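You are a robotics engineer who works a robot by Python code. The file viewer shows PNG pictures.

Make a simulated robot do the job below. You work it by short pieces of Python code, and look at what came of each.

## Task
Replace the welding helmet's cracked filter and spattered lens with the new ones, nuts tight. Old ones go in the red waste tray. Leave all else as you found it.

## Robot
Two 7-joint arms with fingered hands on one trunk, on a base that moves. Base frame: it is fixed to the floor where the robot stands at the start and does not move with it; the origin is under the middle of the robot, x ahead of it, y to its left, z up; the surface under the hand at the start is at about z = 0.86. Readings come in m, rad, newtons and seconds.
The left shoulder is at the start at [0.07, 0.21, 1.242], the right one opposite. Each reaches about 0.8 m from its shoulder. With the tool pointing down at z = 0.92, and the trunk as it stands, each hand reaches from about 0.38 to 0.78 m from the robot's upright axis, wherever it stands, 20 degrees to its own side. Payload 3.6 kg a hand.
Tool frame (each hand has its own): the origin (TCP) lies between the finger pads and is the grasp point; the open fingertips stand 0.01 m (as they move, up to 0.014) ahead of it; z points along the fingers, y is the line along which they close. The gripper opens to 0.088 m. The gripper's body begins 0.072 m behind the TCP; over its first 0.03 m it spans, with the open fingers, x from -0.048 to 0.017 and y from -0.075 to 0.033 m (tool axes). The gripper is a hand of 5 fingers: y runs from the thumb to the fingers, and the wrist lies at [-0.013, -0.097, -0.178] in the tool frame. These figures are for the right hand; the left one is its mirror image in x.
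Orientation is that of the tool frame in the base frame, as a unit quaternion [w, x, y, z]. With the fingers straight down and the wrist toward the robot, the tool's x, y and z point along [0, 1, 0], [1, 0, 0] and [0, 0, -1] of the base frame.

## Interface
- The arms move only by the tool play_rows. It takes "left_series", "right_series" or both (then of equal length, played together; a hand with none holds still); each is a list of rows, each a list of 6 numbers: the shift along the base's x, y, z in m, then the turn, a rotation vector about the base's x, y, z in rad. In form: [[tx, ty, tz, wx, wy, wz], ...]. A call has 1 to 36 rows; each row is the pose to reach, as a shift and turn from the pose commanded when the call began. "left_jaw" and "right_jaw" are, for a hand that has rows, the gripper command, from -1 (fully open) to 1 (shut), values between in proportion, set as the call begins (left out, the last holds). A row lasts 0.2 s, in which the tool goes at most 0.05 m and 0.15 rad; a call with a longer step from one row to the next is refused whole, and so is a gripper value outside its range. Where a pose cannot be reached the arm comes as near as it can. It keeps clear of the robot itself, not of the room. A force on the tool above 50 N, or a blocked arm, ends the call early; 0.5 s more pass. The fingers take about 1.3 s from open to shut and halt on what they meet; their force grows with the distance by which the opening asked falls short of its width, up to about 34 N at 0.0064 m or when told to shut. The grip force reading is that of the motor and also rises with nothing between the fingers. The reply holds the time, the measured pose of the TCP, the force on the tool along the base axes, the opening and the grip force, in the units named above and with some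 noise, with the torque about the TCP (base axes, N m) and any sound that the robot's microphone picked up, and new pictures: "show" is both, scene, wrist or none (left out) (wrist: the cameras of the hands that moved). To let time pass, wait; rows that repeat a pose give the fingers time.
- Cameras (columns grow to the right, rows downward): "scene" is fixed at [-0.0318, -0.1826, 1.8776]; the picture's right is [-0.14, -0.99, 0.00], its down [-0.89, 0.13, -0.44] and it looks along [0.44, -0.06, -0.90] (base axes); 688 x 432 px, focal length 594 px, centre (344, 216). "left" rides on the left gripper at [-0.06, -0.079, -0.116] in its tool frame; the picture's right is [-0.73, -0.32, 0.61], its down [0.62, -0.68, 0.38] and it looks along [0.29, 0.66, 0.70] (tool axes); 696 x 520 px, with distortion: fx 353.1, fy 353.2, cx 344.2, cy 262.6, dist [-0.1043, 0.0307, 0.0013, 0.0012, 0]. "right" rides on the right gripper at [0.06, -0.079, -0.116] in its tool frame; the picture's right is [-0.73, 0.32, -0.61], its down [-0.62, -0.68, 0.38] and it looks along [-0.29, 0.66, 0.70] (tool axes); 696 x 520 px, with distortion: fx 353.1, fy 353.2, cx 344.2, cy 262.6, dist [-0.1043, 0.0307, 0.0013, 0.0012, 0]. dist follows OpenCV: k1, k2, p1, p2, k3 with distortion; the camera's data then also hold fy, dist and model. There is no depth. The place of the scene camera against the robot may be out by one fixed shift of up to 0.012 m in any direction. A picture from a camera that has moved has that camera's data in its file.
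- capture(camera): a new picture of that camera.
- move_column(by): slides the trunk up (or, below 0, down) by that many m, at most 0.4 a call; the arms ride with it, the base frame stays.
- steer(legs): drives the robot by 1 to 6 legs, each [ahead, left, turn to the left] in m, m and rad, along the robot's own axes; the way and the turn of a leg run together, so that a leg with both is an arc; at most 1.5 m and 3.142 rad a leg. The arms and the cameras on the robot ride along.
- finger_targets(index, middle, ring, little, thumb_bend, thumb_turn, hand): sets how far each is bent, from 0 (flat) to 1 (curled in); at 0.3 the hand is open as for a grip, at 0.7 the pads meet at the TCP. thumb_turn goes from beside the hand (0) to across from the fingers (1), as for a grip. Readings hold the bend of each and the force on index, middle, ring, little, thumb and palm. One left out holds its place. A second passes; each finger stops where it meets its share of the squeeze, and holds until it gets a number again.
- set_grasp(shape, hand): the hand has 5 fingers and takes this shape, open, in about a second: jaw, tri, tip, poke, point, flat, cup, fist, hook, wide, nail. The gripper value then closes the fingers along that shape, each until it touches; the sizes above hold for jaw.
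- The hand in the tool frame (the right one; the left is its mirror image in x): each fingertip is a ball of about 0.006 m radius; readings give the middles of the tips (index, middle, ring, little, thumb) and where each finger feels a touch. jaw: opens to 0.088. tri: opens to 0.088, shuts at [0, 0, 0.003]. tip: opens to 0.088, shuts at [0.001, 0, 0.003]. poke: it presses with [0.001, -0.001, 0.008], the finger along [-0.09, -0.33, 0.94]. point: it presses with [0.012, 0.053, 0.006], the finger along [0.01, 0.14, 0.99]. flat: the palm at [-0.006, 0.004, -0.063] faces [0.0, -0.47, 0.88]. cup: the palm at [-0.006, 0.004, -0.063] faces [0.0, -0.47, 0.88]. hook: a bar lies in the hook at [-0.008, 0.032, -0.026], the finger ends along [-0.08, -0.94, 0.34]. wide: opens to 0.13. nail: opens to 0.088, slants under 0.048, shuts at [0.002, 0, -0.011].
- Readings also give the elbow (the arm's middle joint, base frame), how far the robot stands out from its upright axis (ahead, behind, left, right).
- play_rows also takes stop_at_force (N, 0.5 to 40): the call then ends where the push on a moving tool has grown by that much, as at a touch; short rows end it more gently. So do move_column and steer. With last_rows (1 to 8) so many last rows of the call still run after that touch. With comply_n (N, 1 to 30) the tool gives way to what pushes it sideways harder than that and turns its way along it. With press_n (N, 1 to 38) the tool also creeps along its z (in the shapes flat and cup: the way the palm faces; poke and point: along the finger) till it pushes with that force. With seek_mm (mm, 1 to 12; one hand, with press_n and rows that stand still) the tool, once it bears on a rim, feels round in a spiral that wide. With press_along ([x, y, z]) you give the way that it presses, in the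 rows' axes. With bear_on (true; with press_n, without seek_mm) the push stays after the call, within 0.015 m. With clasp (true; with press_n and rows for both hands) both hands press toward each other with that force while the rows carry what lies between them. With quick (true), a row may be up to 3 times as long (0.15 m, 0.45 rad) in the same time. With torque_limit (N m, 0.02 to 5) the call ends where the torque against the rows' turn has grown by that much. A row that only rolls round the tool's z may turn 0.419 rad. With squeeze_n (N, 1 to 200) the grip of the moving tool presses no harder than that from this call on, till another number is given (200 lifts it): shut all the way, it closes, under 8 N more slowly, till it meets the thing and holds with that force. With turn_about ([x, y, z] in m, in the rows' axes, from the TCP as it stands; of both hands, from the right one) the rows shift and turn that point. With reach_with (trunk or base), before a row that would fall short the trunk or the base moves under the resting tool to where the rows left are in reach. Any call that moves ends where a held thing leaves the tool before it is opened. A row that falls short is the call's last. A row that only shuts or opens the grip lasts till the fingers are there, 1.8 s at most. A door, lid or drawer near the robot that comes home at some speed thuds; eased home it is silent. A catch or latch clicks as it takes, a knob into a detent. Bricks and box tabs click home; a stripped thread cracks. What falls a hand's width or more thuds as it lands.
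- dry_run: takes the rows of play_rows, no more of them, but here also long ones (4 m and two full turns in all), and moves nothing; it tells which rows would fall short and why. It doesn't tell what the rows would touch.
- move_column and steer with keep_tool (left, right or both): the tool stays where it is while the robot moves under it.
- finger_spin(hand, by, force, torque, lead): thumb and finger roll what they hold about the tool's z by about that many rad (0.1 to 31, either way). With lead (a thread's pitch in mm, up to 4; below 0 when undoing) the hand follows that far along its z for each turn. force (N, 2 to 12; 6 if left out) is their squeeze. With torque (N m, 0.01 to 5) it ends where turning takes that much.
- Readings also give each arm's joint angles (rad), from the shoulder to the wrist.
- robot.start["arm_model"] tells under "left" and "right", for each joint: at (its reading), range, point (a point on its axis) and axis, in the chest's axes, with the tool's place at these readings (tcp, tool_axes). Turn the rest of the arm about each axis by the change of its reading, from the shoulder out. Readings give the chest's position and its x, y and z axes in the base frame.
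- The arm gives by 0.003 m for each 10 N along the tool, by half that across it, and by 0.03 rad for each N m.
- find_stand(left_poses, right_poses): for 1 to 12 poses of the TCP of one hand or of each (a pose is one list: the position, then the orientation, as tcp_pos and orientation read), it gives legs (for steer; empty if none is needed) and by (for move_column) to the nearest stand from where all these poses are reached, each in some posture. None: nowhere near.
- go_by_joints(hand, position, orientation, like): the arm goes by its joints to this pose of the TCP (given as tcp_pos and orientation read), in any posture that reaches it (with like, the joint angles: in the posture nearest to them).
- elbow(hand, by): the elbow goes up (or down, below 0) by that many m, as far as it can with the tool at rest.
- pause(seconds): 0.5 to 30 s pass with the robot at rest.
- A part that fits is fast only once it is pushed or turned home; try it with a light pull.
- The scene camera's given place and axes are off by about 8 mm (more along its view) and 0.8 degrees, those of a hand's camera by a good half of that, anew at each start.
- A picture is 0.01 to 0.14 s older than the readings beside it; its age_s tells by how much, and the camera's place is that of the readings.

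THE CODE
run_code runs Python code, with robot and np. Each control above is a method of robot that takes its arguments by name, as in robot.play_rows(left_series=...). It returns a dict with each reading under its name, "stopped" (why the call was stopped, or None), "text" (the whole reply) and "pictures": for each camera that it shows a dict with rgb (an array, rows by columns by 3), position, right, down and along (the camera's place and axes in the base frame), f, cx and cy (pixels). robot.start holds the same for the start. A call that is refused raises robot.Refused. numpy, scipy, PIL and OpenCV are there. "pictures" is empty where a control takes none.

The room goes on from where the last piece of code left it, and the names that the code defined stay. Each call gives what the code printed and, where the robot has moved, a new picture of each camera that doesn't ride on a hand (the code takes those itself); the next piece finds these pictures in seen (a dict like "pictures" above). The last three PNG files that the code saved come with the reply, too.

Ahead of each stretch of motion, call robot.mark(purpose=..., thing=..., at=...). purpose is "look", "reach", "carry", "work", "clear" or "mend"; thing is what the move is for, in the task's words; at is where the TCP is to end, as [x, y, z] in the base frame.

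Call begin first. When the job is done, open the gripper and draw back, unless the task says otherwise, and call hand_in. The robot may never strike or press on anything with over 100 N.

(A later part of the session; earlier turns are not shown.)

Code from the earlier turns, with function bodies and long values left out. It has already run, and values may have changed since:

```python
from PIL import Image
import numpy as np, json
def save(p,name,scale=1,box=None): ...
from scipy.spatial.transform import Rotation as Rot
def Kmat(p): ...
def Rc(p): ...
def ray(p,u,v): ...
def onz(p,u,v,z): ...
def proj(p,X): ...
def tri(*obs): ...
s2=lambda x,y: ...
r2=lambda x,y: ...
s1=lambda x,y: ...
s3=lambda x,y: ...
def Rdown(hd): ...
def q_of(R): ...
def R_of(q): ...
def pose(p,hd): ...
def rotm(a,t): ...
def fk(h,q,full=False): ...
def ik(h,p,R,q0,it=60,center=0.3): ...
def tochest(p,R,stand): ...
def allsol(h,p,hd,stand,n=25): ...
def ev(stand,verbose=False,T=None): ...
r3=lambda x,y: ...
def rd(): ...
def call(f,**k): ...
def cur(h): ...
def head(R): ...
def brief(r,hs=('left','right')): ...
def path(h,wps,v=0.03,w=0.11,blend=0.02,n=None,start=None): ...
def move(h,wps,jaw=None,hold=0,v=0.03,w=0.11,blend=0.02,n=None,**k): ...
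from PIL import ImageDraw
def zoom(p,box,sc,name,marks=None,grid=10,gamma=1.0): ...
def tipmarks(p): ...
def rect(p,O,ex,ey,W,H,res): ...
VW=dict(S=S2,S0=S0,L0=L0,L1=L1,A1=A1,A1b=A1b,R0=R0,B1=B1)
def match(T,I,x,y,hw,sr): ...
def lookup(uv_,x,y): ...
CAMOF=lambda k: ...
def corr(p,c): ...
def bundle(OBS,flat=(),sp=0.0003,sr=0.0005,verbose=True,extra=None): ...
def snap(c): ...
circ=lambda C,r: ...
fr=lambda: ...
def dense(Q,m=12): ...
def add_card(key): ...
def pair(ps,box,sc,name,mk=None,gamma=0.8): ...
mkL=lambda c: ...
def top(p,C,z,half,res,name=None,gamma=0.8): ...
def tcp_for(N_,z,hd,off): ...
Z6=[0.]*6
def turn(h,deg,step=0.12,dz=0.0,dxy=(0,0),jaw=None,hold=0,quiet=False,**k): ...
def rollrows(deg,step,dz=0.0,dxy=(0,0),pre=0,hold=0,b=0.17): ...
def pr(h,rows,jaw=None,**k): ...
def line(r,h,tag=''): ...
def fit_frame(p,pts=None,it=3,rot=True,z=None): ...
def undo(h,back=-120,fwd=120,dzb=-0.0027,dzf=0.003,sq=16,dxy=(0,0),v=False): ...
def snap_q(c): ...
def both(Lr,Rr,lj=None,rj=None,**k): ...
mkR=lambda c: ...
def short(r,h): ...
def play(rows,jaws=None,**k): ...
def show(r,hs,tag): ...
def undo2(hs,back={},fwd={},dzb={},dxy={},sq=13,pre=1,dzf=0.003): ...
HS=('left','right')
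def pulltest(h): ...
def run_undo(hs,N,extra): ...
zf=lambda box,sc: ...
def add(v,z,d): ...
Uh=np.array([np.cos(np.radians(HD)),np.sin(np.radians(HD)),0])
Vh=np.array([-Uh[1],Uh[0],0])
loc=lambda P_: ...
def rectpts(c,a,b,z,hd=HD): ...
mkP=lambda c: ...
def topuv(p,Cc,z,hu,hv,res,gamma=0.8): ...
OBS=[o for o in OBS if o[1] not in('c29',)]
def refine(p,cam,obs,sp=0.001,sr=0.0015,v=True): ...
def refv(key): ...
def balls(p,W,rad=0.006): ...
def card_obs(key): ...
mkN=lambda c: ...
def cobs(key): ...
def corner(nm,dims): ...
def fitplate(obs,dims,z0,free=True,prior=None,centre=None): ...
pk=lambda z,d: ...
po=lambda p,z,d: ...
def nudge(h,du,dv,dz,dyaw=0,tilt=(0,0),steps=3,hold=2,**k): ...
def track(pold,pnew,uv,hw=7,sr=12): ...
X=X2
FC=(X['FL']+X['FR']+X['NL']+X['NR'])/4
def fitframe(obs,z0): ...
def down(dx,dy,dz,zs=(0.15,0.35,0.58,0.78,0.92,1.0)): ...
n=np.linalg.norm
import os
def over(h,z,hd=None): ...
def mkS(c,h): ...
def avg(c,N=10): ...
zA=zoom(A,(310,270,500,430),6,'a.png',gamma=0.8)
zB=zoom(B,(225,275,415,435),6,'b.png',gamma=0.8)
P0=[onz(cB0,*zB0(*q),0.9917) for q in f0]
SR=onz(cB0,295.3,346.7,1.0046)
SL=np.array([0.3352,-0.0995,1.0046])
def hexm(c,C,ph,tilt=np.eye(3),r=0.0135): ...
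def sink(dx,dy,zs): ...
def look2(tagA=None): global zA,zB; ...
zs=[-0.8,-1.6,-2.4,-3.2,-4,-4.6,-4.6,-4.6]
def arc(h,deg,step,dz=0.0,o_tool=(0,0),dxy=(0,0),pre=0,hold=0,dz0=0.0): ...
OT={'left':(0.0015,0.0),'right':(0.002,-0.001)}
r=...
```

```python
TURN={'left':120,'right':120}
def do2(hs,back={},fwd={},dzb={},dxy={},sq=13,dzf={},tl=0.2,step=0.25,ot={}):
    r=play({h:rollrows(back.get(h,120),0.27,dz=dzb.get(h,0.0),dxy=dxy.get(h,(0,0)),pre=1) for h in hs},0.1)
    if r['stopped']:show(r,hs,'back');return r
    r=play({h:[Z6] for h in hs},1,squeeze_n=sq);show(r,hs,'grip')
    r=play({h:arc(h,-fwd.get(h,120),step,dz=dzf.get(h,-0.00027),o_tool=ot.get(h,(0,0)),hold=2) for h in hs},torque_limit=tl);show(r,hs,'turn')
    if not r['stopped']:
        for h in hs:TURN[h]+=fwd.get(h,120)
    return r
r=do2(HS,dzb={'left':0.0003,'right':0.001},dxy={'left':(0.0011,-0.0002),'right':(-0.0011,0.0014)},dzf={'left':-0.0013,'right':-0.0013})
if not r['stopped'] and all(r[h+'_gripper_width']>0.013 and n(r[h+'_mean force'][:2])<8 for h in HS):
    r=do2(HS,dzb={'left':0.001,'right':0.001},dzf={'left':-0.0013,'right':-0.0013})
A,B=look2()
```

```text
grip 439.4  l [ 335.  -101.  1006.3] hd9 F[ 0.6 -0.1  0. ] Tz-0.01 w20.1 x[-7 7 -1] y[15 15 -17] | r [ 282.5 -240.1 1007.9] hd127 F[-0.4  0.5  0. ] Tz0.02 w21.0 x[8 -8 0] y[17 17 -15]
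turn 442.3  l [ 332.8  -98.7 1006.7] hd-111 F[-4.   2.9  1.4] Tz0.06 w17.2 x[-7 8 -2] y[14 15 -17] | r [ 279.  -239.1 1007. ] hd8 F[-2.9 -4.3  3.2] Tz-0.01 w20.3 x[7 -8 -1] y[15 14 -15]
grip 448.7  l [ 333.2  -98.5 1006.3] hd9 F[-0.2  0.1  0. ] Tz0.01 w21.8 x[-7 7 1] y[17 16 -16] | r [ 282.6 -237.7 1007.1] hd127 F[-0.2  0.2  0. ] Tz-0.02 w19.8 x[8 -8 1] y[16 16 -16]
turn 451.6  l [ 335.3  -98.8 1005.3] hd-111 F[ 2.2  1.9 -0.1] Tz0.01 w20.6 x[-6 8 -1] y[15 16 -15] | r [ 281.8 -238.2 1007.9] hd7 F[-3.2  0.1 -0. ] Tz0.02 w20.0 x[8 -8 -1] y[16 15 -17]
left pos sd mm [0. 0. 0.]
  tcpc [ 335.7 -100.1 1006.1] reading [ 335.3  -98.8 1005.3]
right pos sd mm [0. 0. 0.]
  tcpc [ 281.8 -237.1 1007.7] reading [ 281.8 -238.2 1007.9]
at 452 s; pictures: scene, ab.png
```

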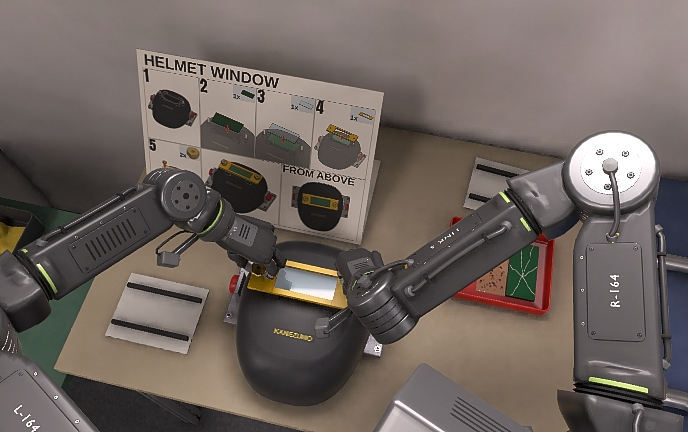

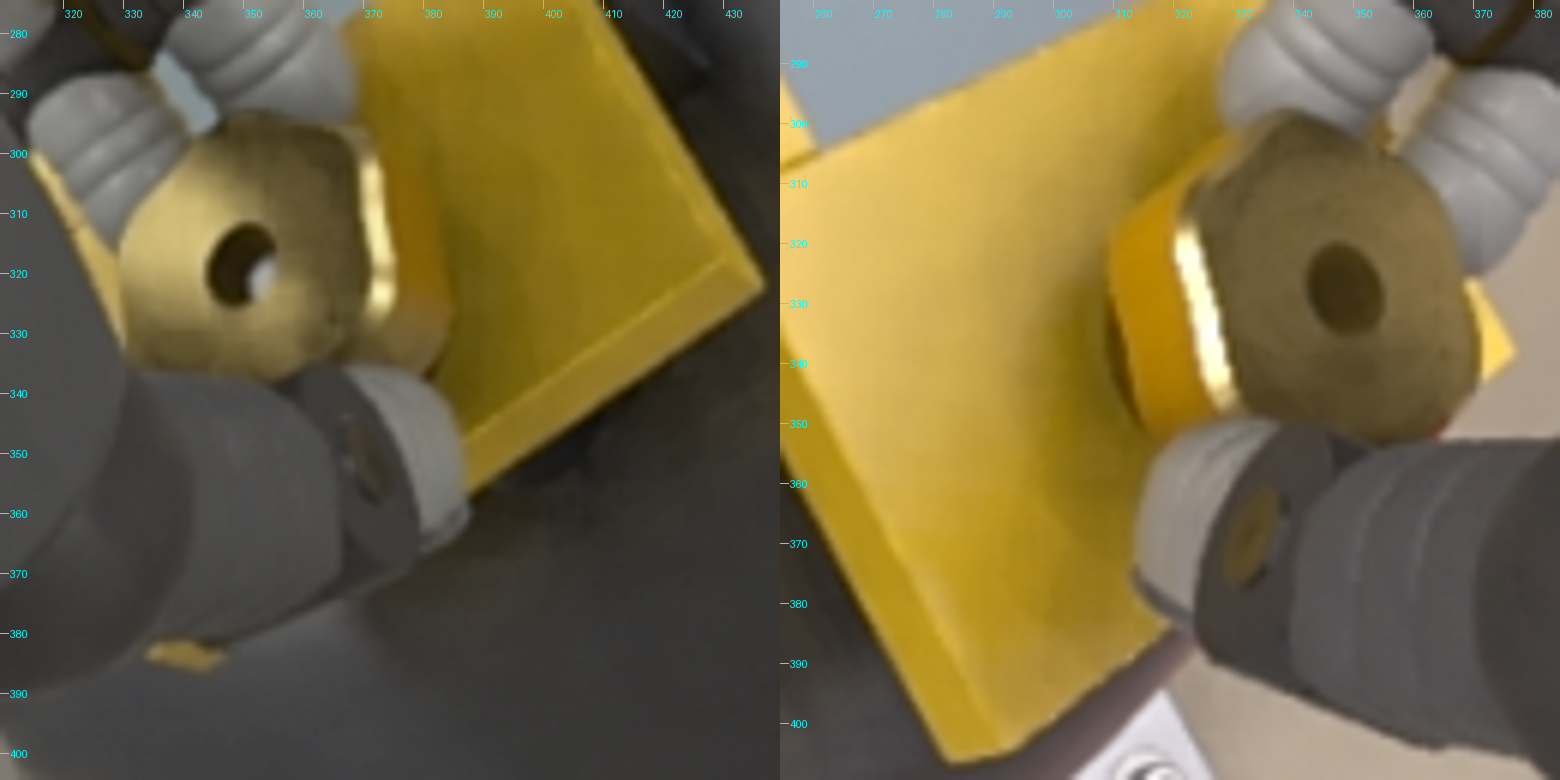

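```python
def height(c,uv,S):
    o,d=ray(c,*uv);t=((S-o)[:2]@d[:2])/(d[:2]@d[:2]);P=o+t*d;return round(P[2],4),round(n((P-S)[:2])*1000,1)
print('left',height(corr(A,'left'),zA(241,265),SL),'right',height(corr(B,'right'),zB(1345-780,289),SR))
r=play({h:[[0,0,0.001,0,0,0]]+[[0,0,0.002,0,0,0]]*3 for h in HS});show(r,HS,'pull')
A,B=look2()
Image.fromarray(np.hstack([np.asarray(A['rgb']),np.asarray(B['rgb'])])).save('full.png')
```

```text
left (np.float64(1.0103), np.float64(0.4)) right (np.float64(1.0099), np.float64(0.3))
pull 453.0  l [ 334.9  -98.3 1006.5] hd-111 F[ 0.8  1.4 -0.1] Tz0.07 w20.6 x[-7 8 -0] y[15 16 -17] | r [ 282.1 -238.5 1008.4] hd7 F[-3.2  0.2 -2.4] Tz0.02 w20.1 x[8 -8 0] y[16 14 -17]
left pos sd mm [0. 0. 0.]
  tcpc [ 335.9  -99.3 1005.7] reading [ 334.9  -98.3 1006.5]
right pos sd mm [0. 0. 0.]
  tcpc [ 282.1 -237.4 1008. ] reading [ 282.1 -238.5 1008.4]
at 453 s; pictures: scene, ab.png, full.png
```

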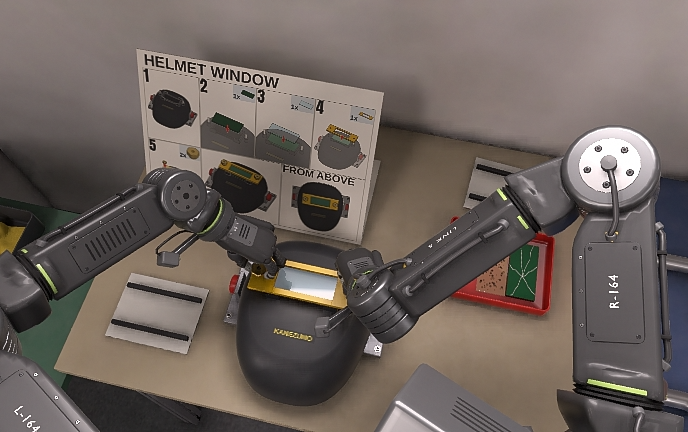

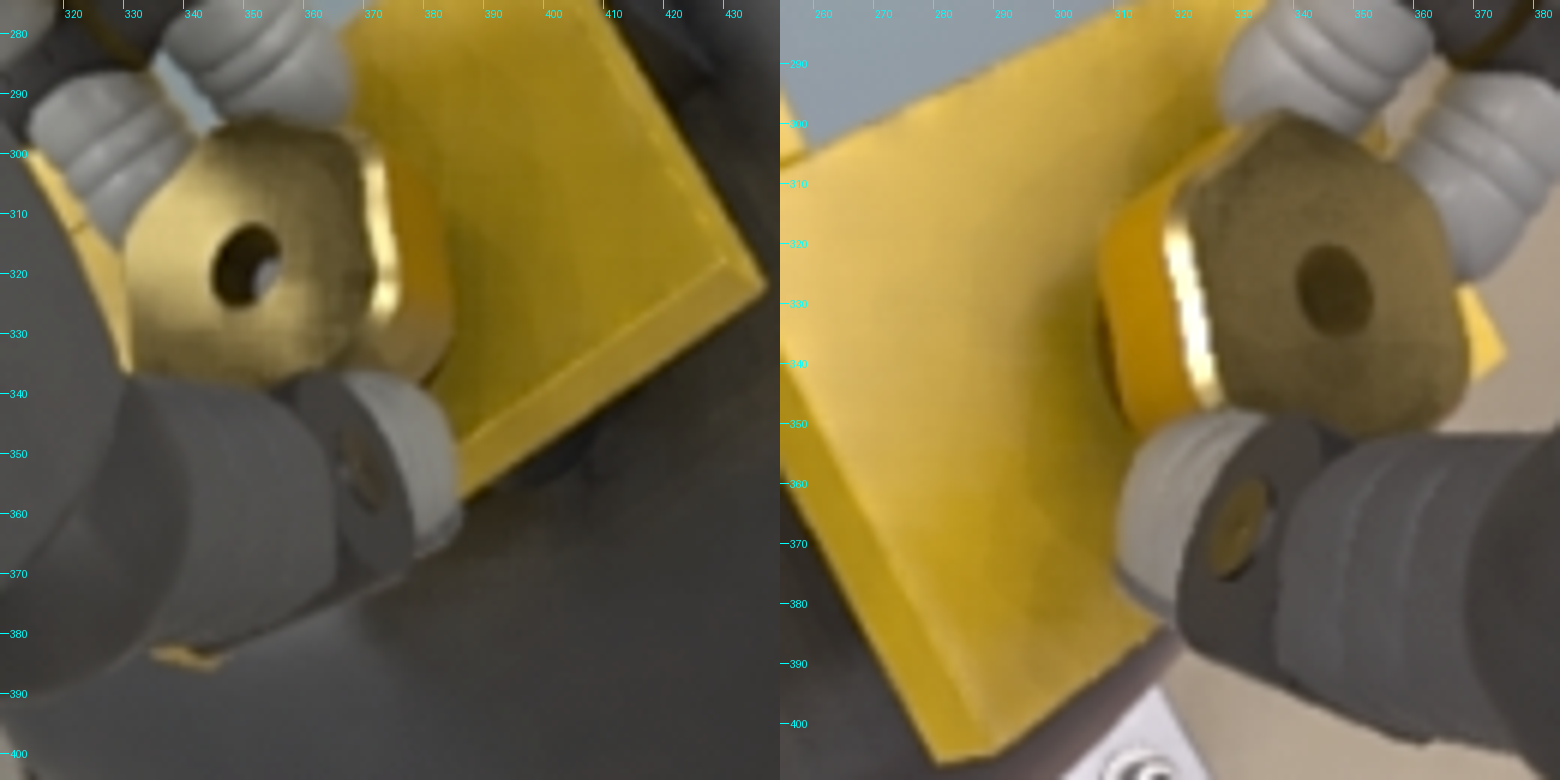

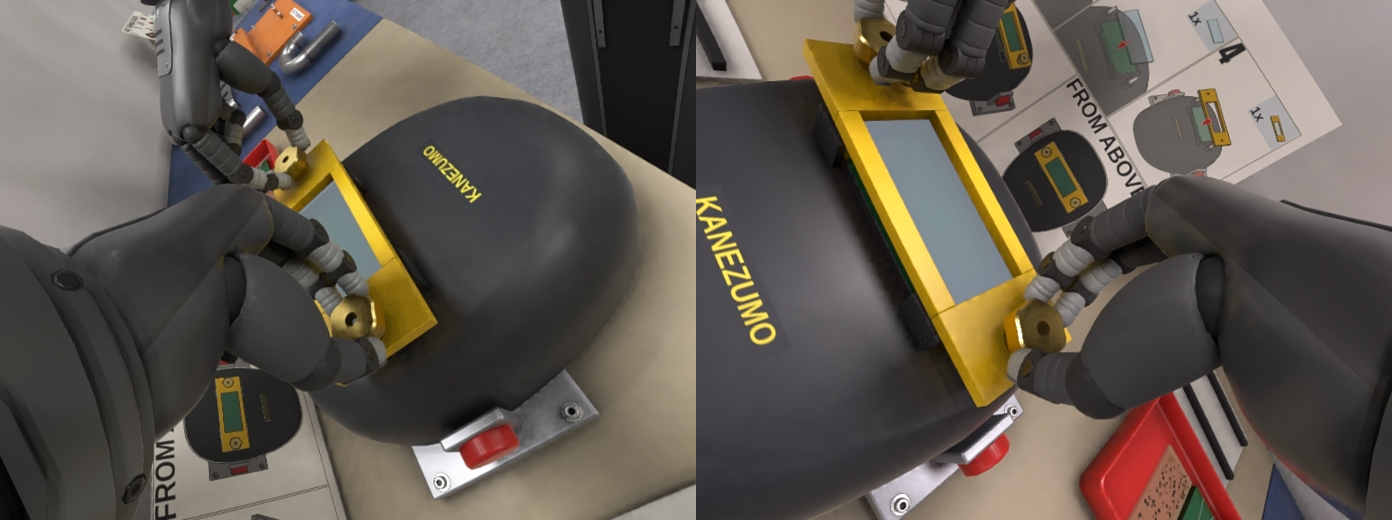

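```python
cA44=refine(VW['A44'],'left',[(X[o[1]],o[2:4]) for o in OBS if o[0]=='A44'])
z44=lambda x,y:(370+x/4.5-.5,240+y/4.5-.5)
F={}
for k,q in {'FL':(73,267),'NL':(53,708),'wFL':(358,295),'wNL':(362,638),'sFL':(356,224),'sNL':(363,721),'wFR':(1350,167),'sFR':(1321,79)}.items():
    F[k]=onz(cA44,*z44(*q),0.9918)
F['NR'],F['FR'],F['hR'],F['sFRb']=P0
for k,v in F.items():print(k,(v*1000).round(1),'uv',round((v-np.r_[FC[:2],0])@Uh*1000,1),round((v-np.r_[FC[:2],0])@Vh*1000,1))
zA=zoom(A,(260,130,450,400),3.6,'a.png',[proj(corr(A,'left'),v) for v in F.values()],gamma=0.8,grid=20)
zB=zoom(B,(95,20,400,420),2.6,'b.png',[proj(corr(B,'right'),v) for v in F.values()],gamma=0.8,grid=20)
zoom(A,(335,303,367,335),20,'a1.png',gamma=0.6);zoom(B,(329,312,361,344),20,'b1.png',gamma=0.6)
Image.fromarray(np.hstack([np.array(Image.open('a1.png')),np.array(Image.open('b1.png'))])).save('ab.png');os.remove('a1.png');os.remove('b1.png')
```

```text
refine 18 pts, res [0.5 0.3 0.7 0.3 0.  0.2 0.3 0.2 0.3 0.3 0.3 0.2 0.2 0.5 0.4 0.7 0.3 0.3] shift mm [0.3 1.3 0.3] rot [-0.4 -1.5 -0.1]
FL [367.9 -97.5 991.8] uv 30.3 87.2
NL [314.  -77.  991.8] uv -27.4 86.9
wFL [ 344.8 -131.9  991.8] uv 21.1 46.8
wNL [ 307.6 -117.   991.8] uv -19.0 47.2
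sFL [ 353.4 -135.2  991.8] uv 30.3 46.8
sNL [ 299.3 -113.8  991.8] uv -27.9 47.3
wFR [ 309.9 -221.2  991.8] uv 20.7 -49.1
sFR [ 318.3 -224.4  991.8] uv 29.7 -49.1
NR [ 250.4 -239.3  991.7] uv -28.3 -87.4
FR [ 304.4 -260.6  991.7] uv 29.8 -87.9
hR [ 282.2 -237.2  991.7] uv 0.6 -74.0
sFRb [ 319.  -223.8  991.7] uv 30.1 -48.2
at 453 s; pictures: a.png, b.png, ab.png
```

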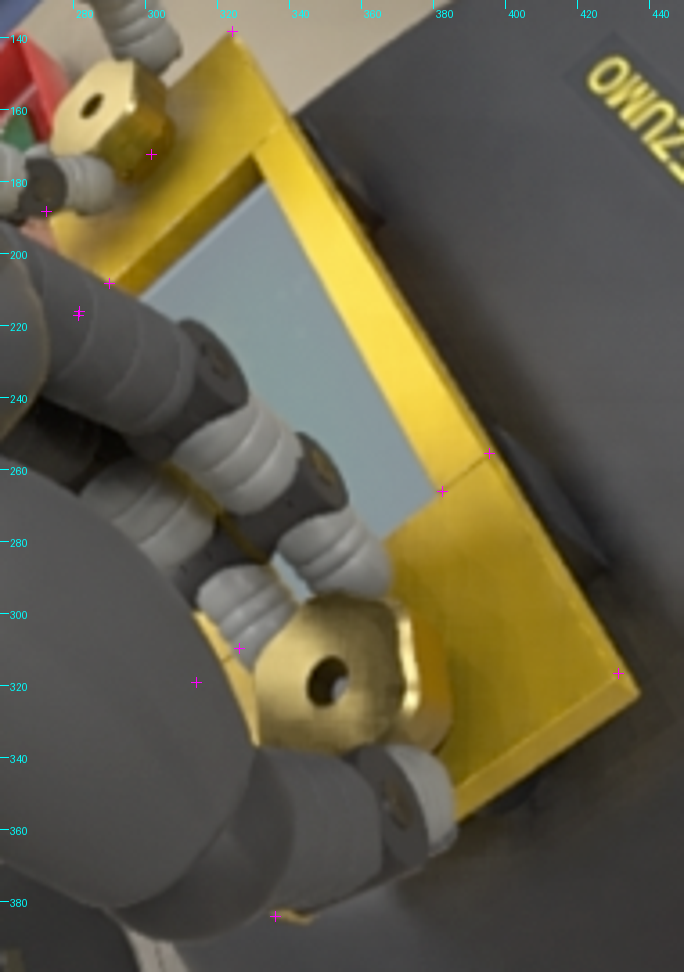

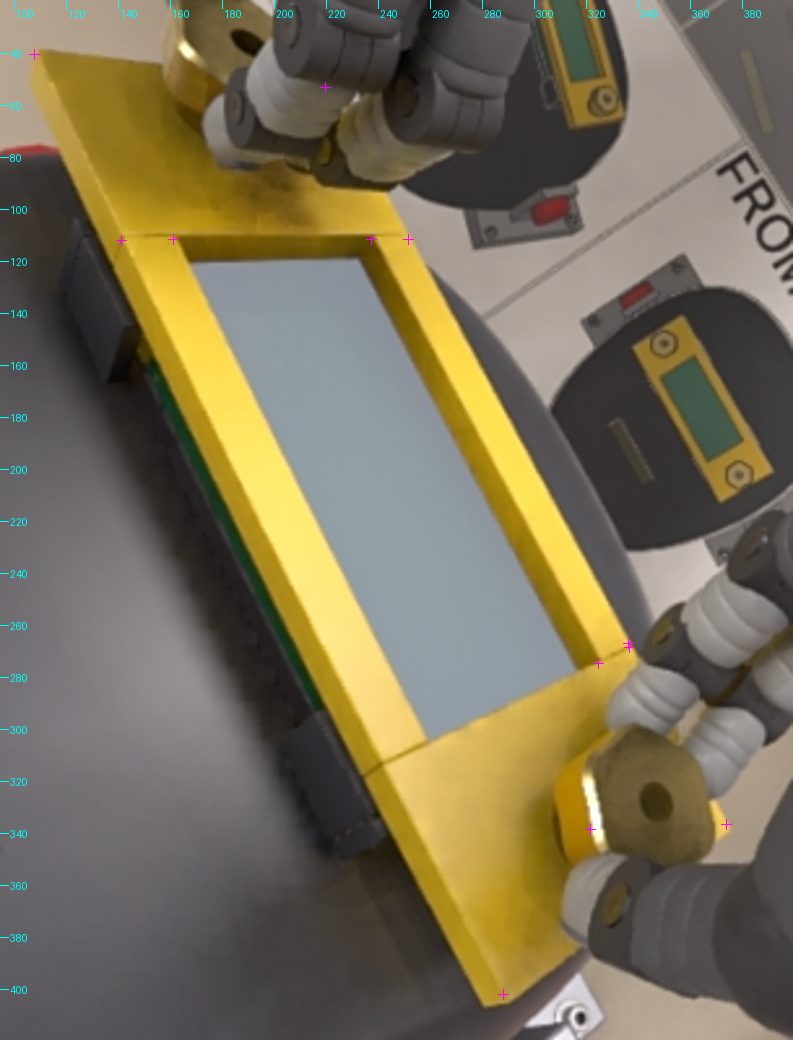

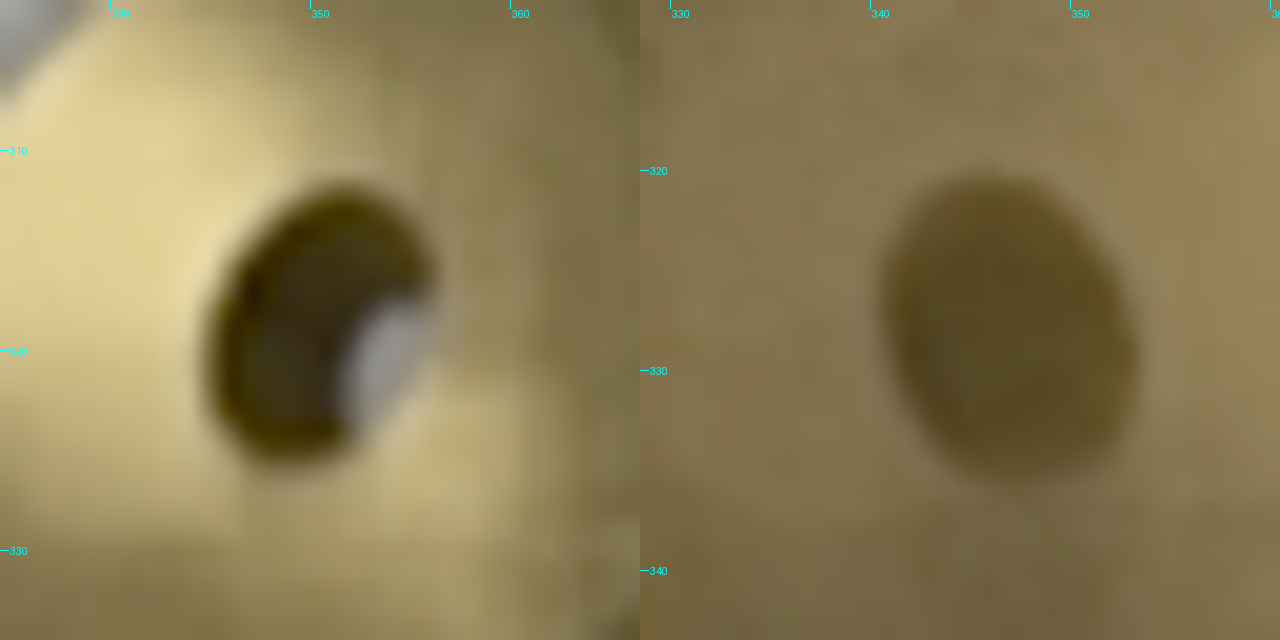

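```python
cA=refine(A,'left',[(F[k],zA(*q)) for k,q in {'NR':(235,33),'NL':(619,675),'wNL':(441,489),'sNL':(491,452)}.items()],sp=0.002)
cB=refine(B,'right',[(F[k],zB(*q)) for k,q in {'NL':(40,49),'sNL':(126,235),'wNL':(178,236),'sFL':(405,236),'NR':(505,998),'FR':(729,826),'wFR':(598,661)}.items()],sp=0.002)
print('left nut',tri((cA,*zA(327,681)),(cB,*zB(246,42))),height(cA,zA(327,681),SL),height(cB,zB(246,42),SL))
print('right nut',tri((cA,*zA(92,104)),(cB,*zB(657,802))),height(cB,zB(657,802),SR),height(cA,zA(92,104),SR))
print(SL,SR)
```

```text
refine 4 pts, res [0.5 0.6 0.7 0.3] shift mm [0.1 0.3 0.3] rot [ 0.3 -0.7 -0.7]
  refine 7 pts, res [0.6 0.7 0.3 2.9 1.  0.3 1.5] shift mm [ 0.   0.1 -0.8] rot [ 0.9  0.  -4.3]
left nut (array([ 0.3353, -0.0985,  1.0097]), [0.0008, 0.0008]) (np.float64(1.0096), np.float64(0.8)) (np.float64(1.0095), np.float64(1.4))
right nut (array([ 0.2821, -0.237 ,  1.01  ]), [0.0002, 0.0002]) (np.float64(1.0098), np.float64(0.1)) (np.float64(1.0101), np.float64(0.2))
[ 0.3352 -0.0995  1.0046] [ 0.282  -0.237   1.0046]
at 453 s; pictures: none, as the robot has not moved
```

```python
def ok(r,hs): return (not r['stopped']) and all(r[h+'_gripper_width']>0.013 and n(r[h+'_mean force'][:2])<8 for h in hs)
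r=do2(HS,dzb={'left':-0.0003,'right':-0.0012},dzf={'left':-0.002,'right':-0.002},dxy={'right':(-0.0003,0.0003)})
for i in range(2):
    if ok(r,HS): r=do2(HS,dzb={'left':0.0017,'right':0.0017},dzf={'left':-0.002,'right':-0.002})
print(TURN)
def meas():
    global zA,zB,A,B
    A=avg('left',4);B=avg('right',4)
    zA=zoom(A,(260,130,450,400),3.6,'a.png',gamma=0.8,grid=20);zB=zoom(B,(95,20,400,420),2.43,'b.png',gamma=0.8,grid=20)
    a=np.array(Image.open('a.png'));b=np.array(Image.open('b.png'));m=min(len(a),len(b))
    Image.fromarray(np.hstack([a[:m],b[:m]])).save('wide.png');os.remove('a.png');os.remove('b.png')
    zoom(A,(310,275,440,405),6,'a.png',gamma=0.8);zoom(B,(255,280,385,410),6,'b.png',gamma=0.8)
    Image.fromarray(np.hstack([np.array(Image.open('a.png')),np.array(Image.open('b.png'))])).save('ab.png');os.remove('a.png');os.remove('b.png')
A3,B3,cA3,cB3=A,B,cA,cB
meas()
```

```text
grip 459.4  l [ 335.4 -100.1 1006.7] hd9 F[0.2 0.4 0.1] Tz-0.02 w19.5 x[-7 8 -0] y[15 16 -18] | r [ 282.6 -238.6 1007.2] hd127 F[-0.5  0.3 -0.1] Tz-0.03 w20.1 x[8 -8 0] y[15 16 -16]
turn 463.3  l [ 334.4  -99.  1005.8] hd-111 F[-0.5 -0.5  1.1] Tz0.06 w18.3 x[-7 8 1] y[15 16 -17] | r [ 281.  -237.6 1006.3] hd7 F[-1.4  1.9 -0.1] Tz0.04 w18.5 x[8 -7 1] y[14 13 -18]
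grip 470.0  l [ 333.  -100.  1006.8] hd9 F[-0.1  0.3  0.1] Tz0.02 w20.7 x[-7 7 1] y[15 15 -16] | r [ 281.5 -237.8 1007.7] hd127 F[-0.7  1.   0.1] Tz0.03 w19.5 x[7 -7 -0] y[15 16 -16]
turn 472.9  l [ 334.2  -99.  1006. ] hd-111 F[2.4 0.6 1.6] Tz0.03 w20.4 x[-7 7 1] y[15 15 -16] | r [ 281.7 -237.7 1005. ] hd7 F[-3.3 -0.6  2.4] Tz0.03 w19.9 x[7 -8 -0] y[14 15 -16]
grip 479.2  l [ 334.1  -99.1 1007.4] hd9 F[0.3 0.1 0.1] Tz-0.04 w20.2 x[-7 8 1] y[15 14 -15] | r [ 282.5 -237.9 1006.5] hd127 F[-0.6  0.2  0.1] Tz-0.03 w21.6 x[8 -9 0] y[17 16 -16]
turn 482.0  l [ 333.9  -99.3 1005.5] hd-111 F[0.1 1.1 4.1] Tz0.02 w18.8 x[-7 8 -0] y[14 14 -17] | r [ 281.5 -236.9 1004.9] hd7 F[-2.5 -2.1  1.8] Tz0.00 w19.2 x[7 -7 -1] y[15 15 -16]
{'left': 720, 'right': 720}
left pos sd mm [0. 0. 0.]
  tcpc [ 336.6 -100.  1005.4] reading [ 333.9  -99.3 1005.5]
right pos sd mm [0. 0. 0.]
  tcpc [ 280.6 -236.5 1005.4] reading [ 281.5 -236.9 1004.9]
at 482 s; pictures: scene, wide.png, ab.png
```

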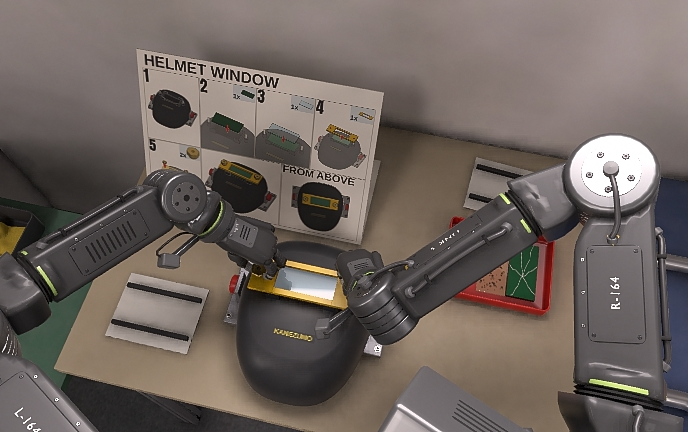

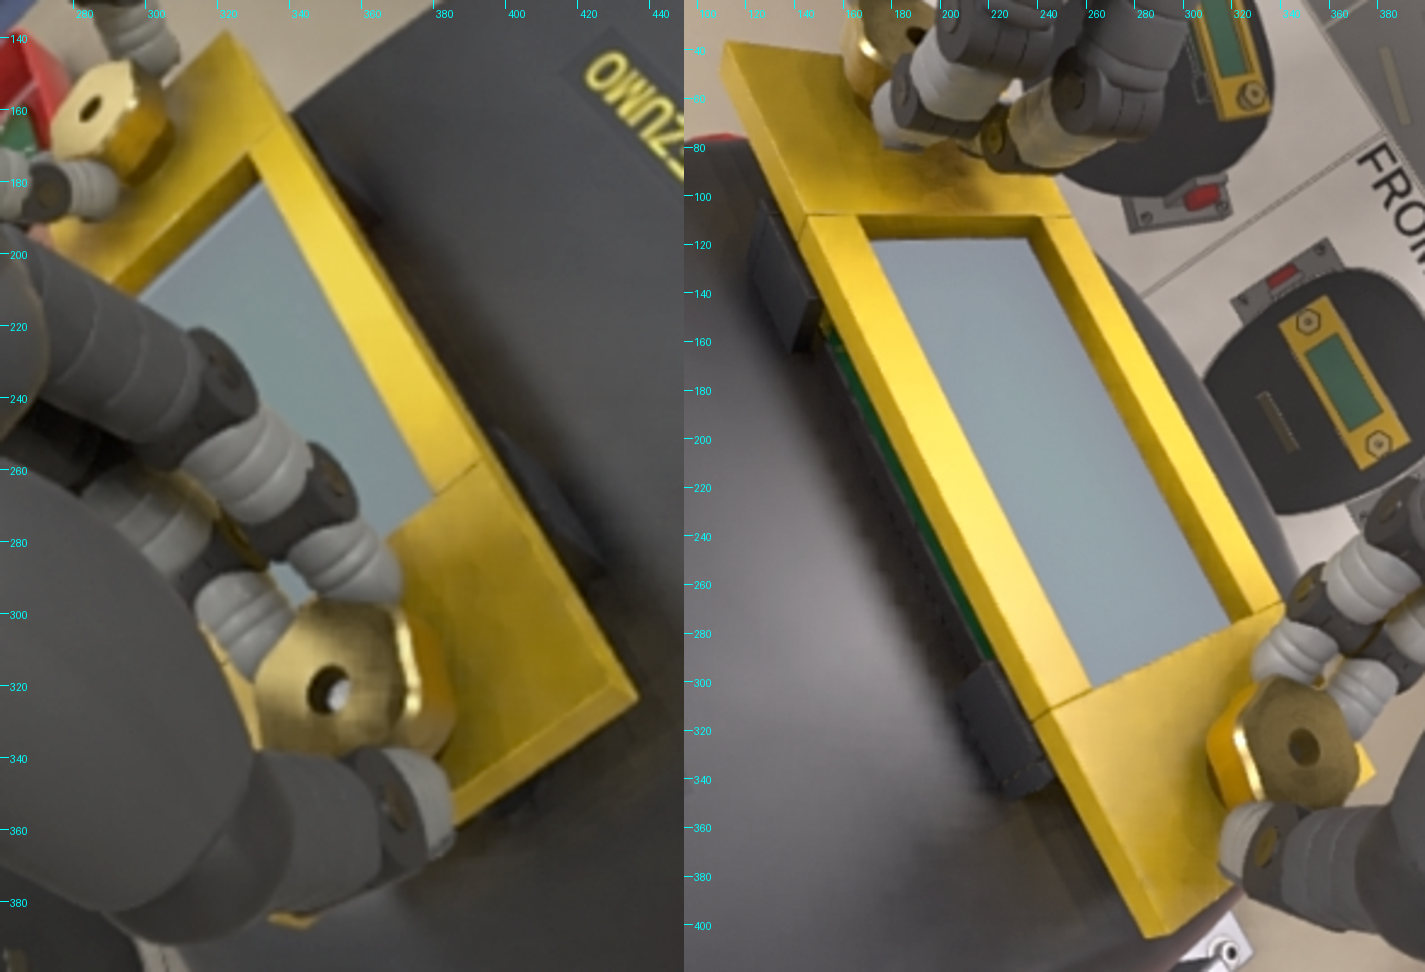

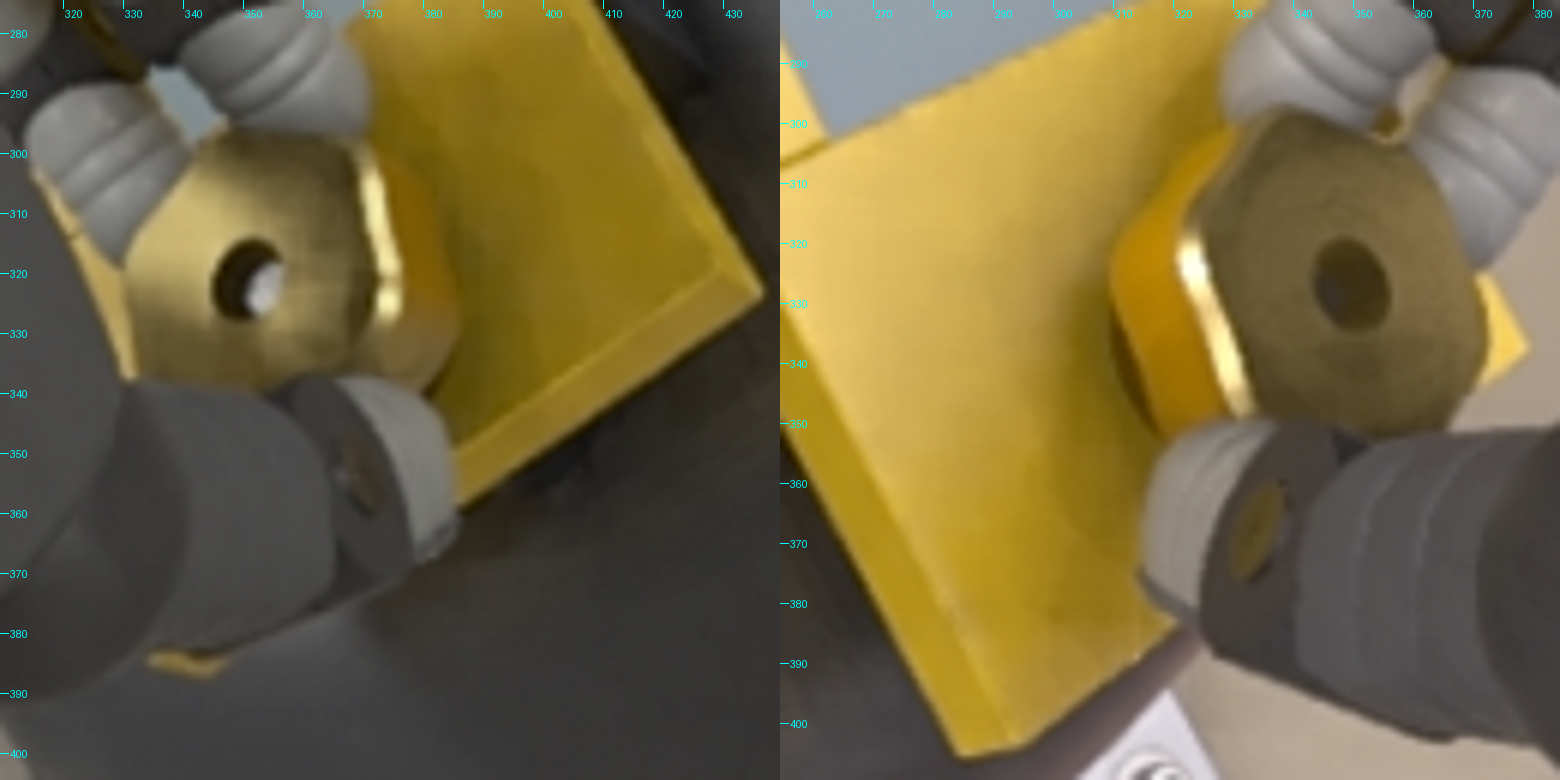

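```python
for h in HS:print(h,rd()[h+" joints allow a turn about the tool's z of"])
dzb=0.001
for i in range(5):
    r=do2(HS,dzb={h:dzb for h in HS},dzf={h:-0.0007 for h in HS},tl=0.13,sq=14,dxy={'right':(-0.0004,0.0)} if i==0 else {});dzb=0.00043
    if not ok(r,HS) or any(r[h+'_wrist_torque'][2]>0.09 for h in HS):break
print(TURN)
for h in HS:print(h,r[h+'_force'],r.get(h+'_mean force'),r[h+'_wrist_torque'],r[h+'_finger forces'])
meas()
```

```text
left [1.047, -0.873]
right [1.745, -1.222]
grip 488.8  l [ 334.4 -100.2 1005.1] hd9 F[ 0.1 -0.   0. ] Tz0.01 w18.7 x[-7 6 -0] y[15 14 -17] | r [ 281.9 -239.4 1006.6] hd127 F[-0.5  0.8  0.2] Tz-0.01 w18.8 x[8 -8 0] y[15 16 -16]
turn 491.9  l [ 334.3 -100.3 1005. ] hd-111 F[ 2.1  1.4 -0.3] Tz0.04 w18.2 x[-7 6 -2] y[15 14 -17] | r [ 281.7 -238.  1004. ] hd7 F[-1.2  0.   1.1] Tz0.03 w20.1 x[7 -8 2] y[15 14 -16]
grip 497.8  l [ 334.  -100.  1005.3] hd9 F[0.2 0.1 0.2] Tz0.02 w18.3 x[-9 8 -0] y[14 15 -16] | r [ 281.2 -239.1 1005.5] hd127 F[-0.7  0.5  0. ] Tz0.01 w19.8 x[7 -8 0] y[15 15 -16]
turn 500.9  l [ 334.8 -100.2 1005. ] hd-111 F[0.1 0.7 1.3] Tz0.03 w17.7 x[-7 8 -2] y[15 15 -16] | r [ 281.  -238.9 1005.4] hd7 F[-0.1  0.2 -0.1] Tz0.04 w18.4 x[8 -8 1] y[15 15 -17]
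grip 507.0  l [ 334.5 -100.7 1004.7] hd9 F[ 1.1 -0.1 -0.1] Tz0.00 w18.9 x[-8 8 0] y[15 16 -16] | r [ 281.  -238.6 1003.7] hd127 F[-0.2 -0.  -0. ] Tz0.02 w21.0 x[7 -8 0] y[16 16 -15]
turn 510.1  l [ 333.7  -99.4 1004.4] hd-111 F[-2.3  0.7  0.2] Tz0.16 w17.2 x[-8 7 -2] y[15 16 -16] | r [ 281.1 -237.9 1004.2] hd7 F[-1.7  1.8  0.1] Tz0.10 w18.4 x[8 -8 -1] y[15 15 -16]
{'left': 1080, 'right': 1080}
left [-3.5, -0.2, -1.1] [-2.32, 0.71, 0.25] [-0.06, 0.02, 0.16] [7.1, 6.0, 0.0, 0.1, 15.2, 0.0]
right [-1.3, 0.9, 0.4] [-1.71, 1.75, 0.14] [0.01, -0.01, 0.1] [8.1, 5.6, 0.0, 0.0, 13.7, 0.0]
left pos sd mm [0. 0. 0.]
  tcpc [ 335.9  -99.8 1003.8] reading [ 333.7  -99.4 1004.4]
right pos sd mm [0. 0. 0.]
  tcpc [ 282.4 -236.8 1004.6] reading [ 281.1 -237.9 1004.2]
at 510 s; pictures: scene, wide.png, ab.png
```

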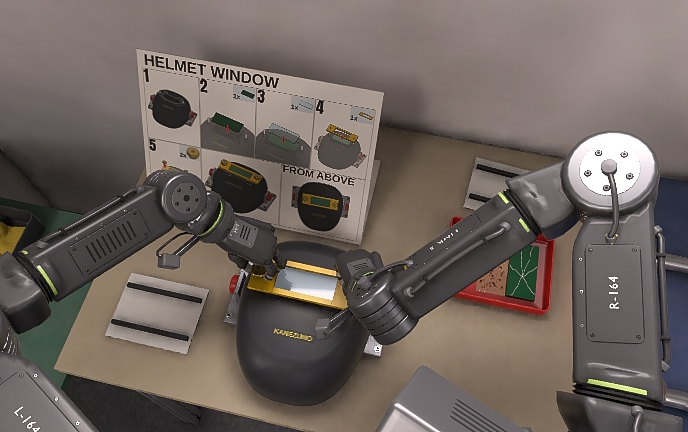

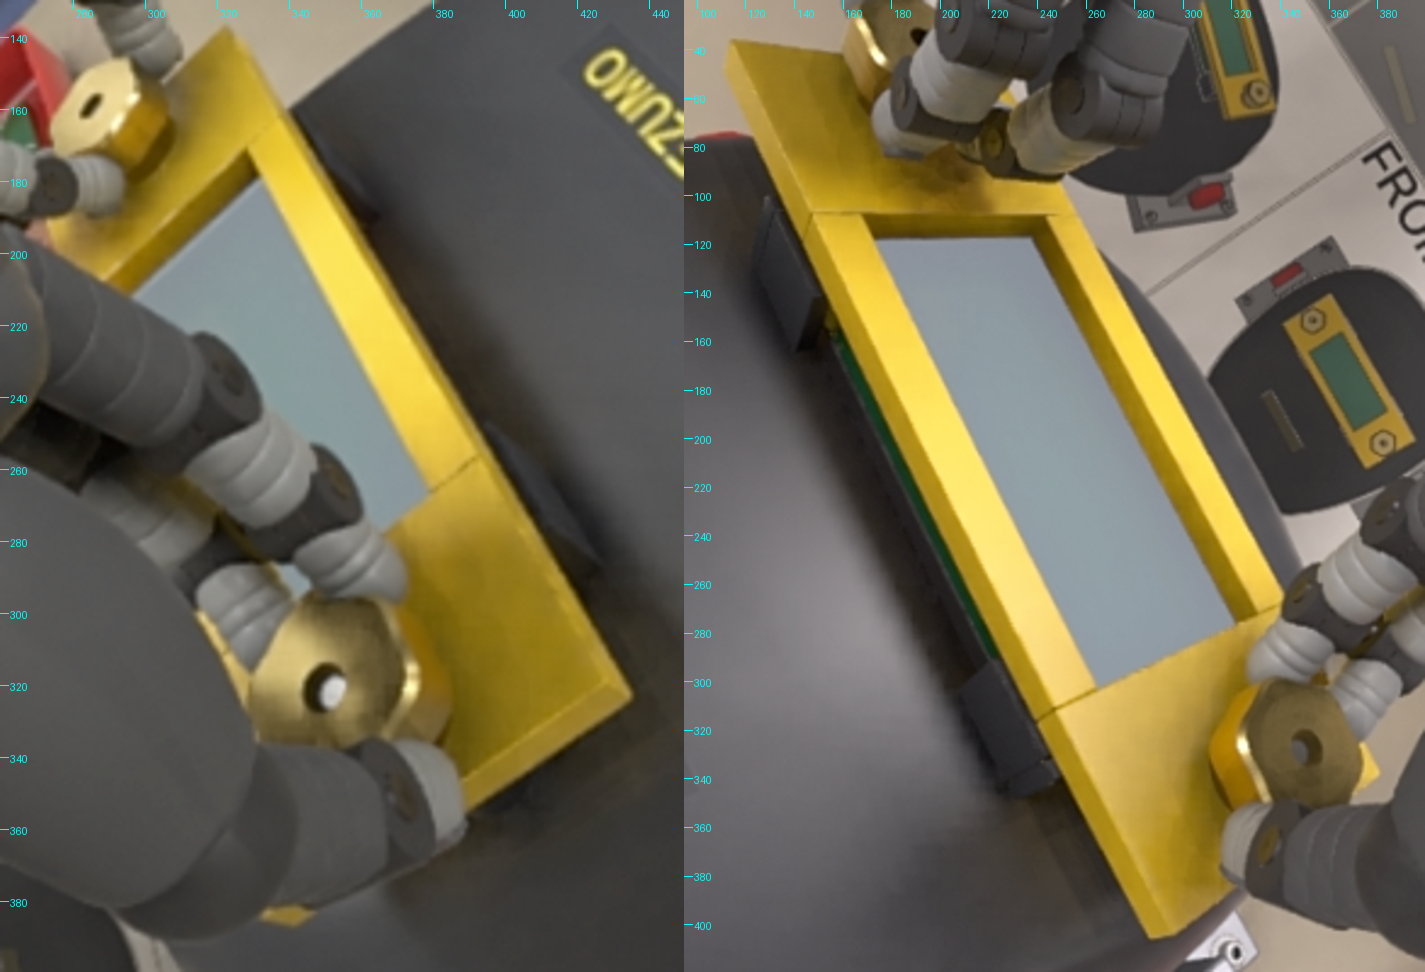

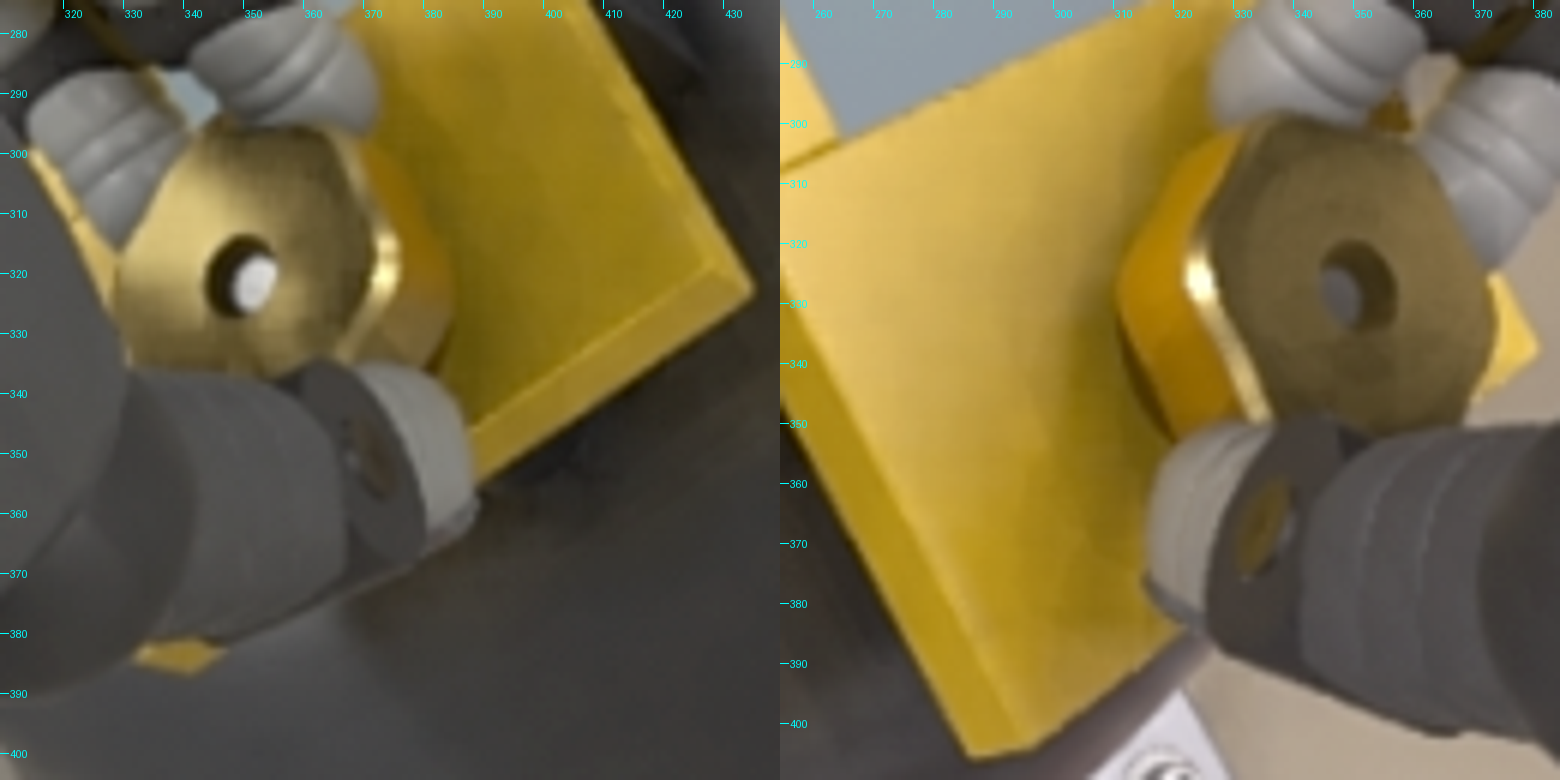

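```python
def phase(p,h,uv,name):
    c=corr(p,h);C=onz(c,*uv,1.0077)
    im=top(c,C,1.0077,0.02,0.00006,gamma=0.8);I=Image.fromarray(im);d=ImageDraw.Draw(I);m=im.shape[0]/2
    for a in range(0,360,15):
        # base angle a: x up, y left
        ux,uy=-np.sin(np.radians(a)),-np.cos(np.radians(a))
        d.line([(m+ux*235,m+uy*235),(m+ux*(265 if a%30==0 else 250),m+uy*(265 if a%30==0 else 250))],fill=(0,255,255))
        if a%30==0:d.text((m+ux*285-8,m+uy*285-5),str(a),fill=(0,255,255))
    return np.array(I),C
a,Ca=phase(A,'left',(310+241/6-.5,275+277/6-.5),'a');b,Cb=phase(B,'right',(255+(1359-780)/6-.5,280+286/6-.5),'b')
print(Ca,Cb)
Image.fromarray(np.hstack([a,b])).save('ph.png')
```

```text
[ 0.3366 -0.0986  1.0077] [ 0.2833 -0.2374  1.0077]
at 510 s; pictures: ph.png
```

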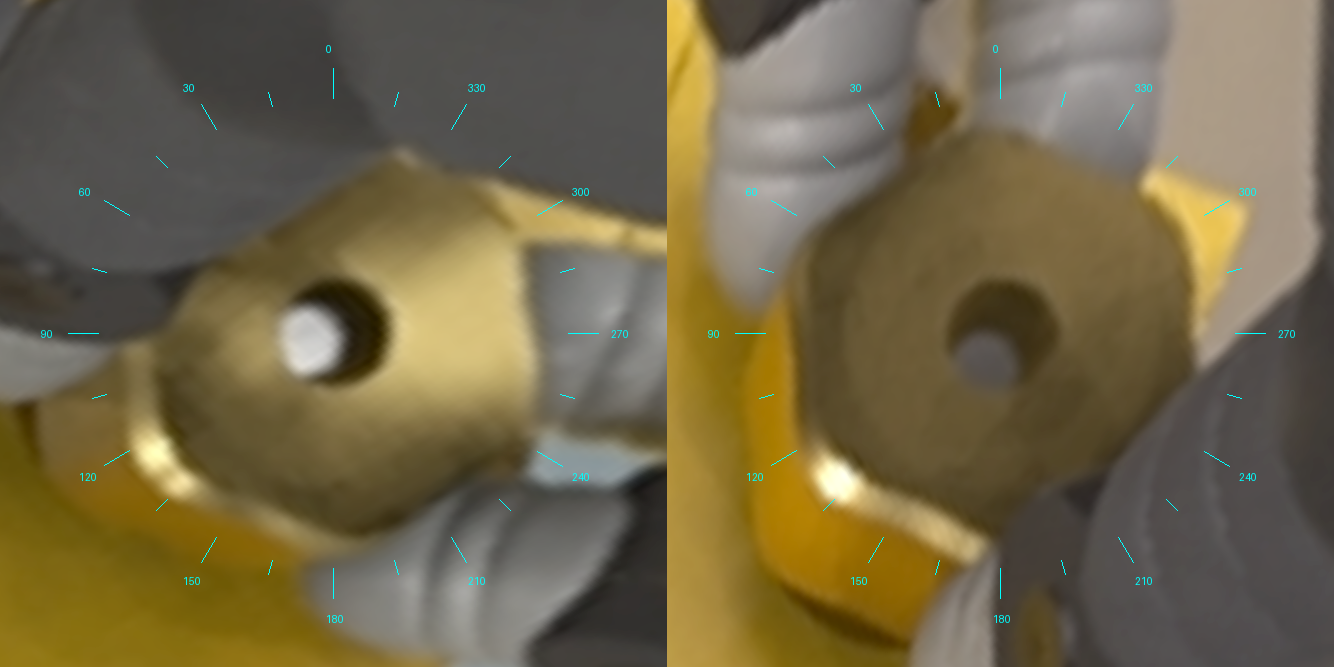

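```python
hs=HS
r=play({'left':rollrows(86,0.27,dz=0.0003,pre=1),'right':rollrows(89,0.27,dz=0.0003,pre=1)},0.1);show(r,hs,'back')
r=play({h:[Z6] for h in hs},1,squeeze_n=26);show(r,hs,'grip')
if all(r[h+'_gripper_width']>0.012 and n(r[h+'_force'][:2])<8 for h in hs):
    r=play({h:rollrows(-50,0.09,dz=-0.0001,hold=2) for h in hs},torque_limit=0.3);show(r,hs,'tighten')
for h in HS:print(h,r[h+'_force'],r.get(h+'_mean force'),r[h+'_wrist_torque'],r[h+'_finger forces'])
def phases():
    global A,B
    A=avg('left',4);B=avg('right',4);out=[]
    for p,h,S in ((A,'left',SL),(B,'right',SR)):
        c=corr(p,h);u=proj(c,np.array([S[0],S[1],1.0077]))[0]
        a,_=phase(p,h,u,'');out.append(a)
    Image.fromarray(np.hstack(out)).save('ph.png')
phases()
```

```text
back 513.8  l [ 334.4  -99.8 1005.1] hd-25 F[ 0.3  0.8 -0.5] Tz0.00 w38.9 x[-8 7 -0] y[25 24 -26] | r [ 280.  -240.3 1004.5] hd96 F[ 0.1 -0.2  0.8] Tz0.02 w38.9 x[7 -7 -0] y[26 26 -27]
grip 515.7  l [ 334.5  -99.7 1004.8] hd-25 F[-0.3  0.2  0. ] Tz-0.10 w17.3 x[-7 8 1] y[14 15 -16] | r [ 279.5 -239.7 1004.2] hd96 F[-1.2  0.3  0. ] Tz0.06 w16.7 x[8 -9 1] y[14 16 -15]
tighten 519.5  l [ 334.5  -99.6 1004.3] hd-75 F[-2.3  3.8  0. ] Tz0.21 w16.2 x[-7 9 -2] y[14 13 -17] | r [ 284.7 -242.  1003.5] hd46 F[ 6.4 -7.8 -0.1] Tz-0.08 w14.9 x[4 -8 -0] y[16 11 -14]
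left [-1.5, 2.1, 0.0] [-2.28, 3.85, 0.01] [0.02, -0.01, 0.21] [10.8, 16.1, 0.0, 0.1, 25.9, 0.0]
right [5.5, -7.2, 0.0] [6.35, -7.81, -0.09] [-0.01, -0.01, -0.08] [17.1, 6.2, 0.0, 0.0, 23.4, 0.0]
left pos sd mm [0. 0. 0.]
  tcpc [ 335.6  -99.5 1003.2] reading [ 334.5  -99.6 1004.3]
right pos sd mm [0. 0. 0.]
  tcpc [ 285.8 -240.5 1004.5] reading [ 284.7 -242.  1003.5]
at 520 s; pictures: scene, ph.png
```

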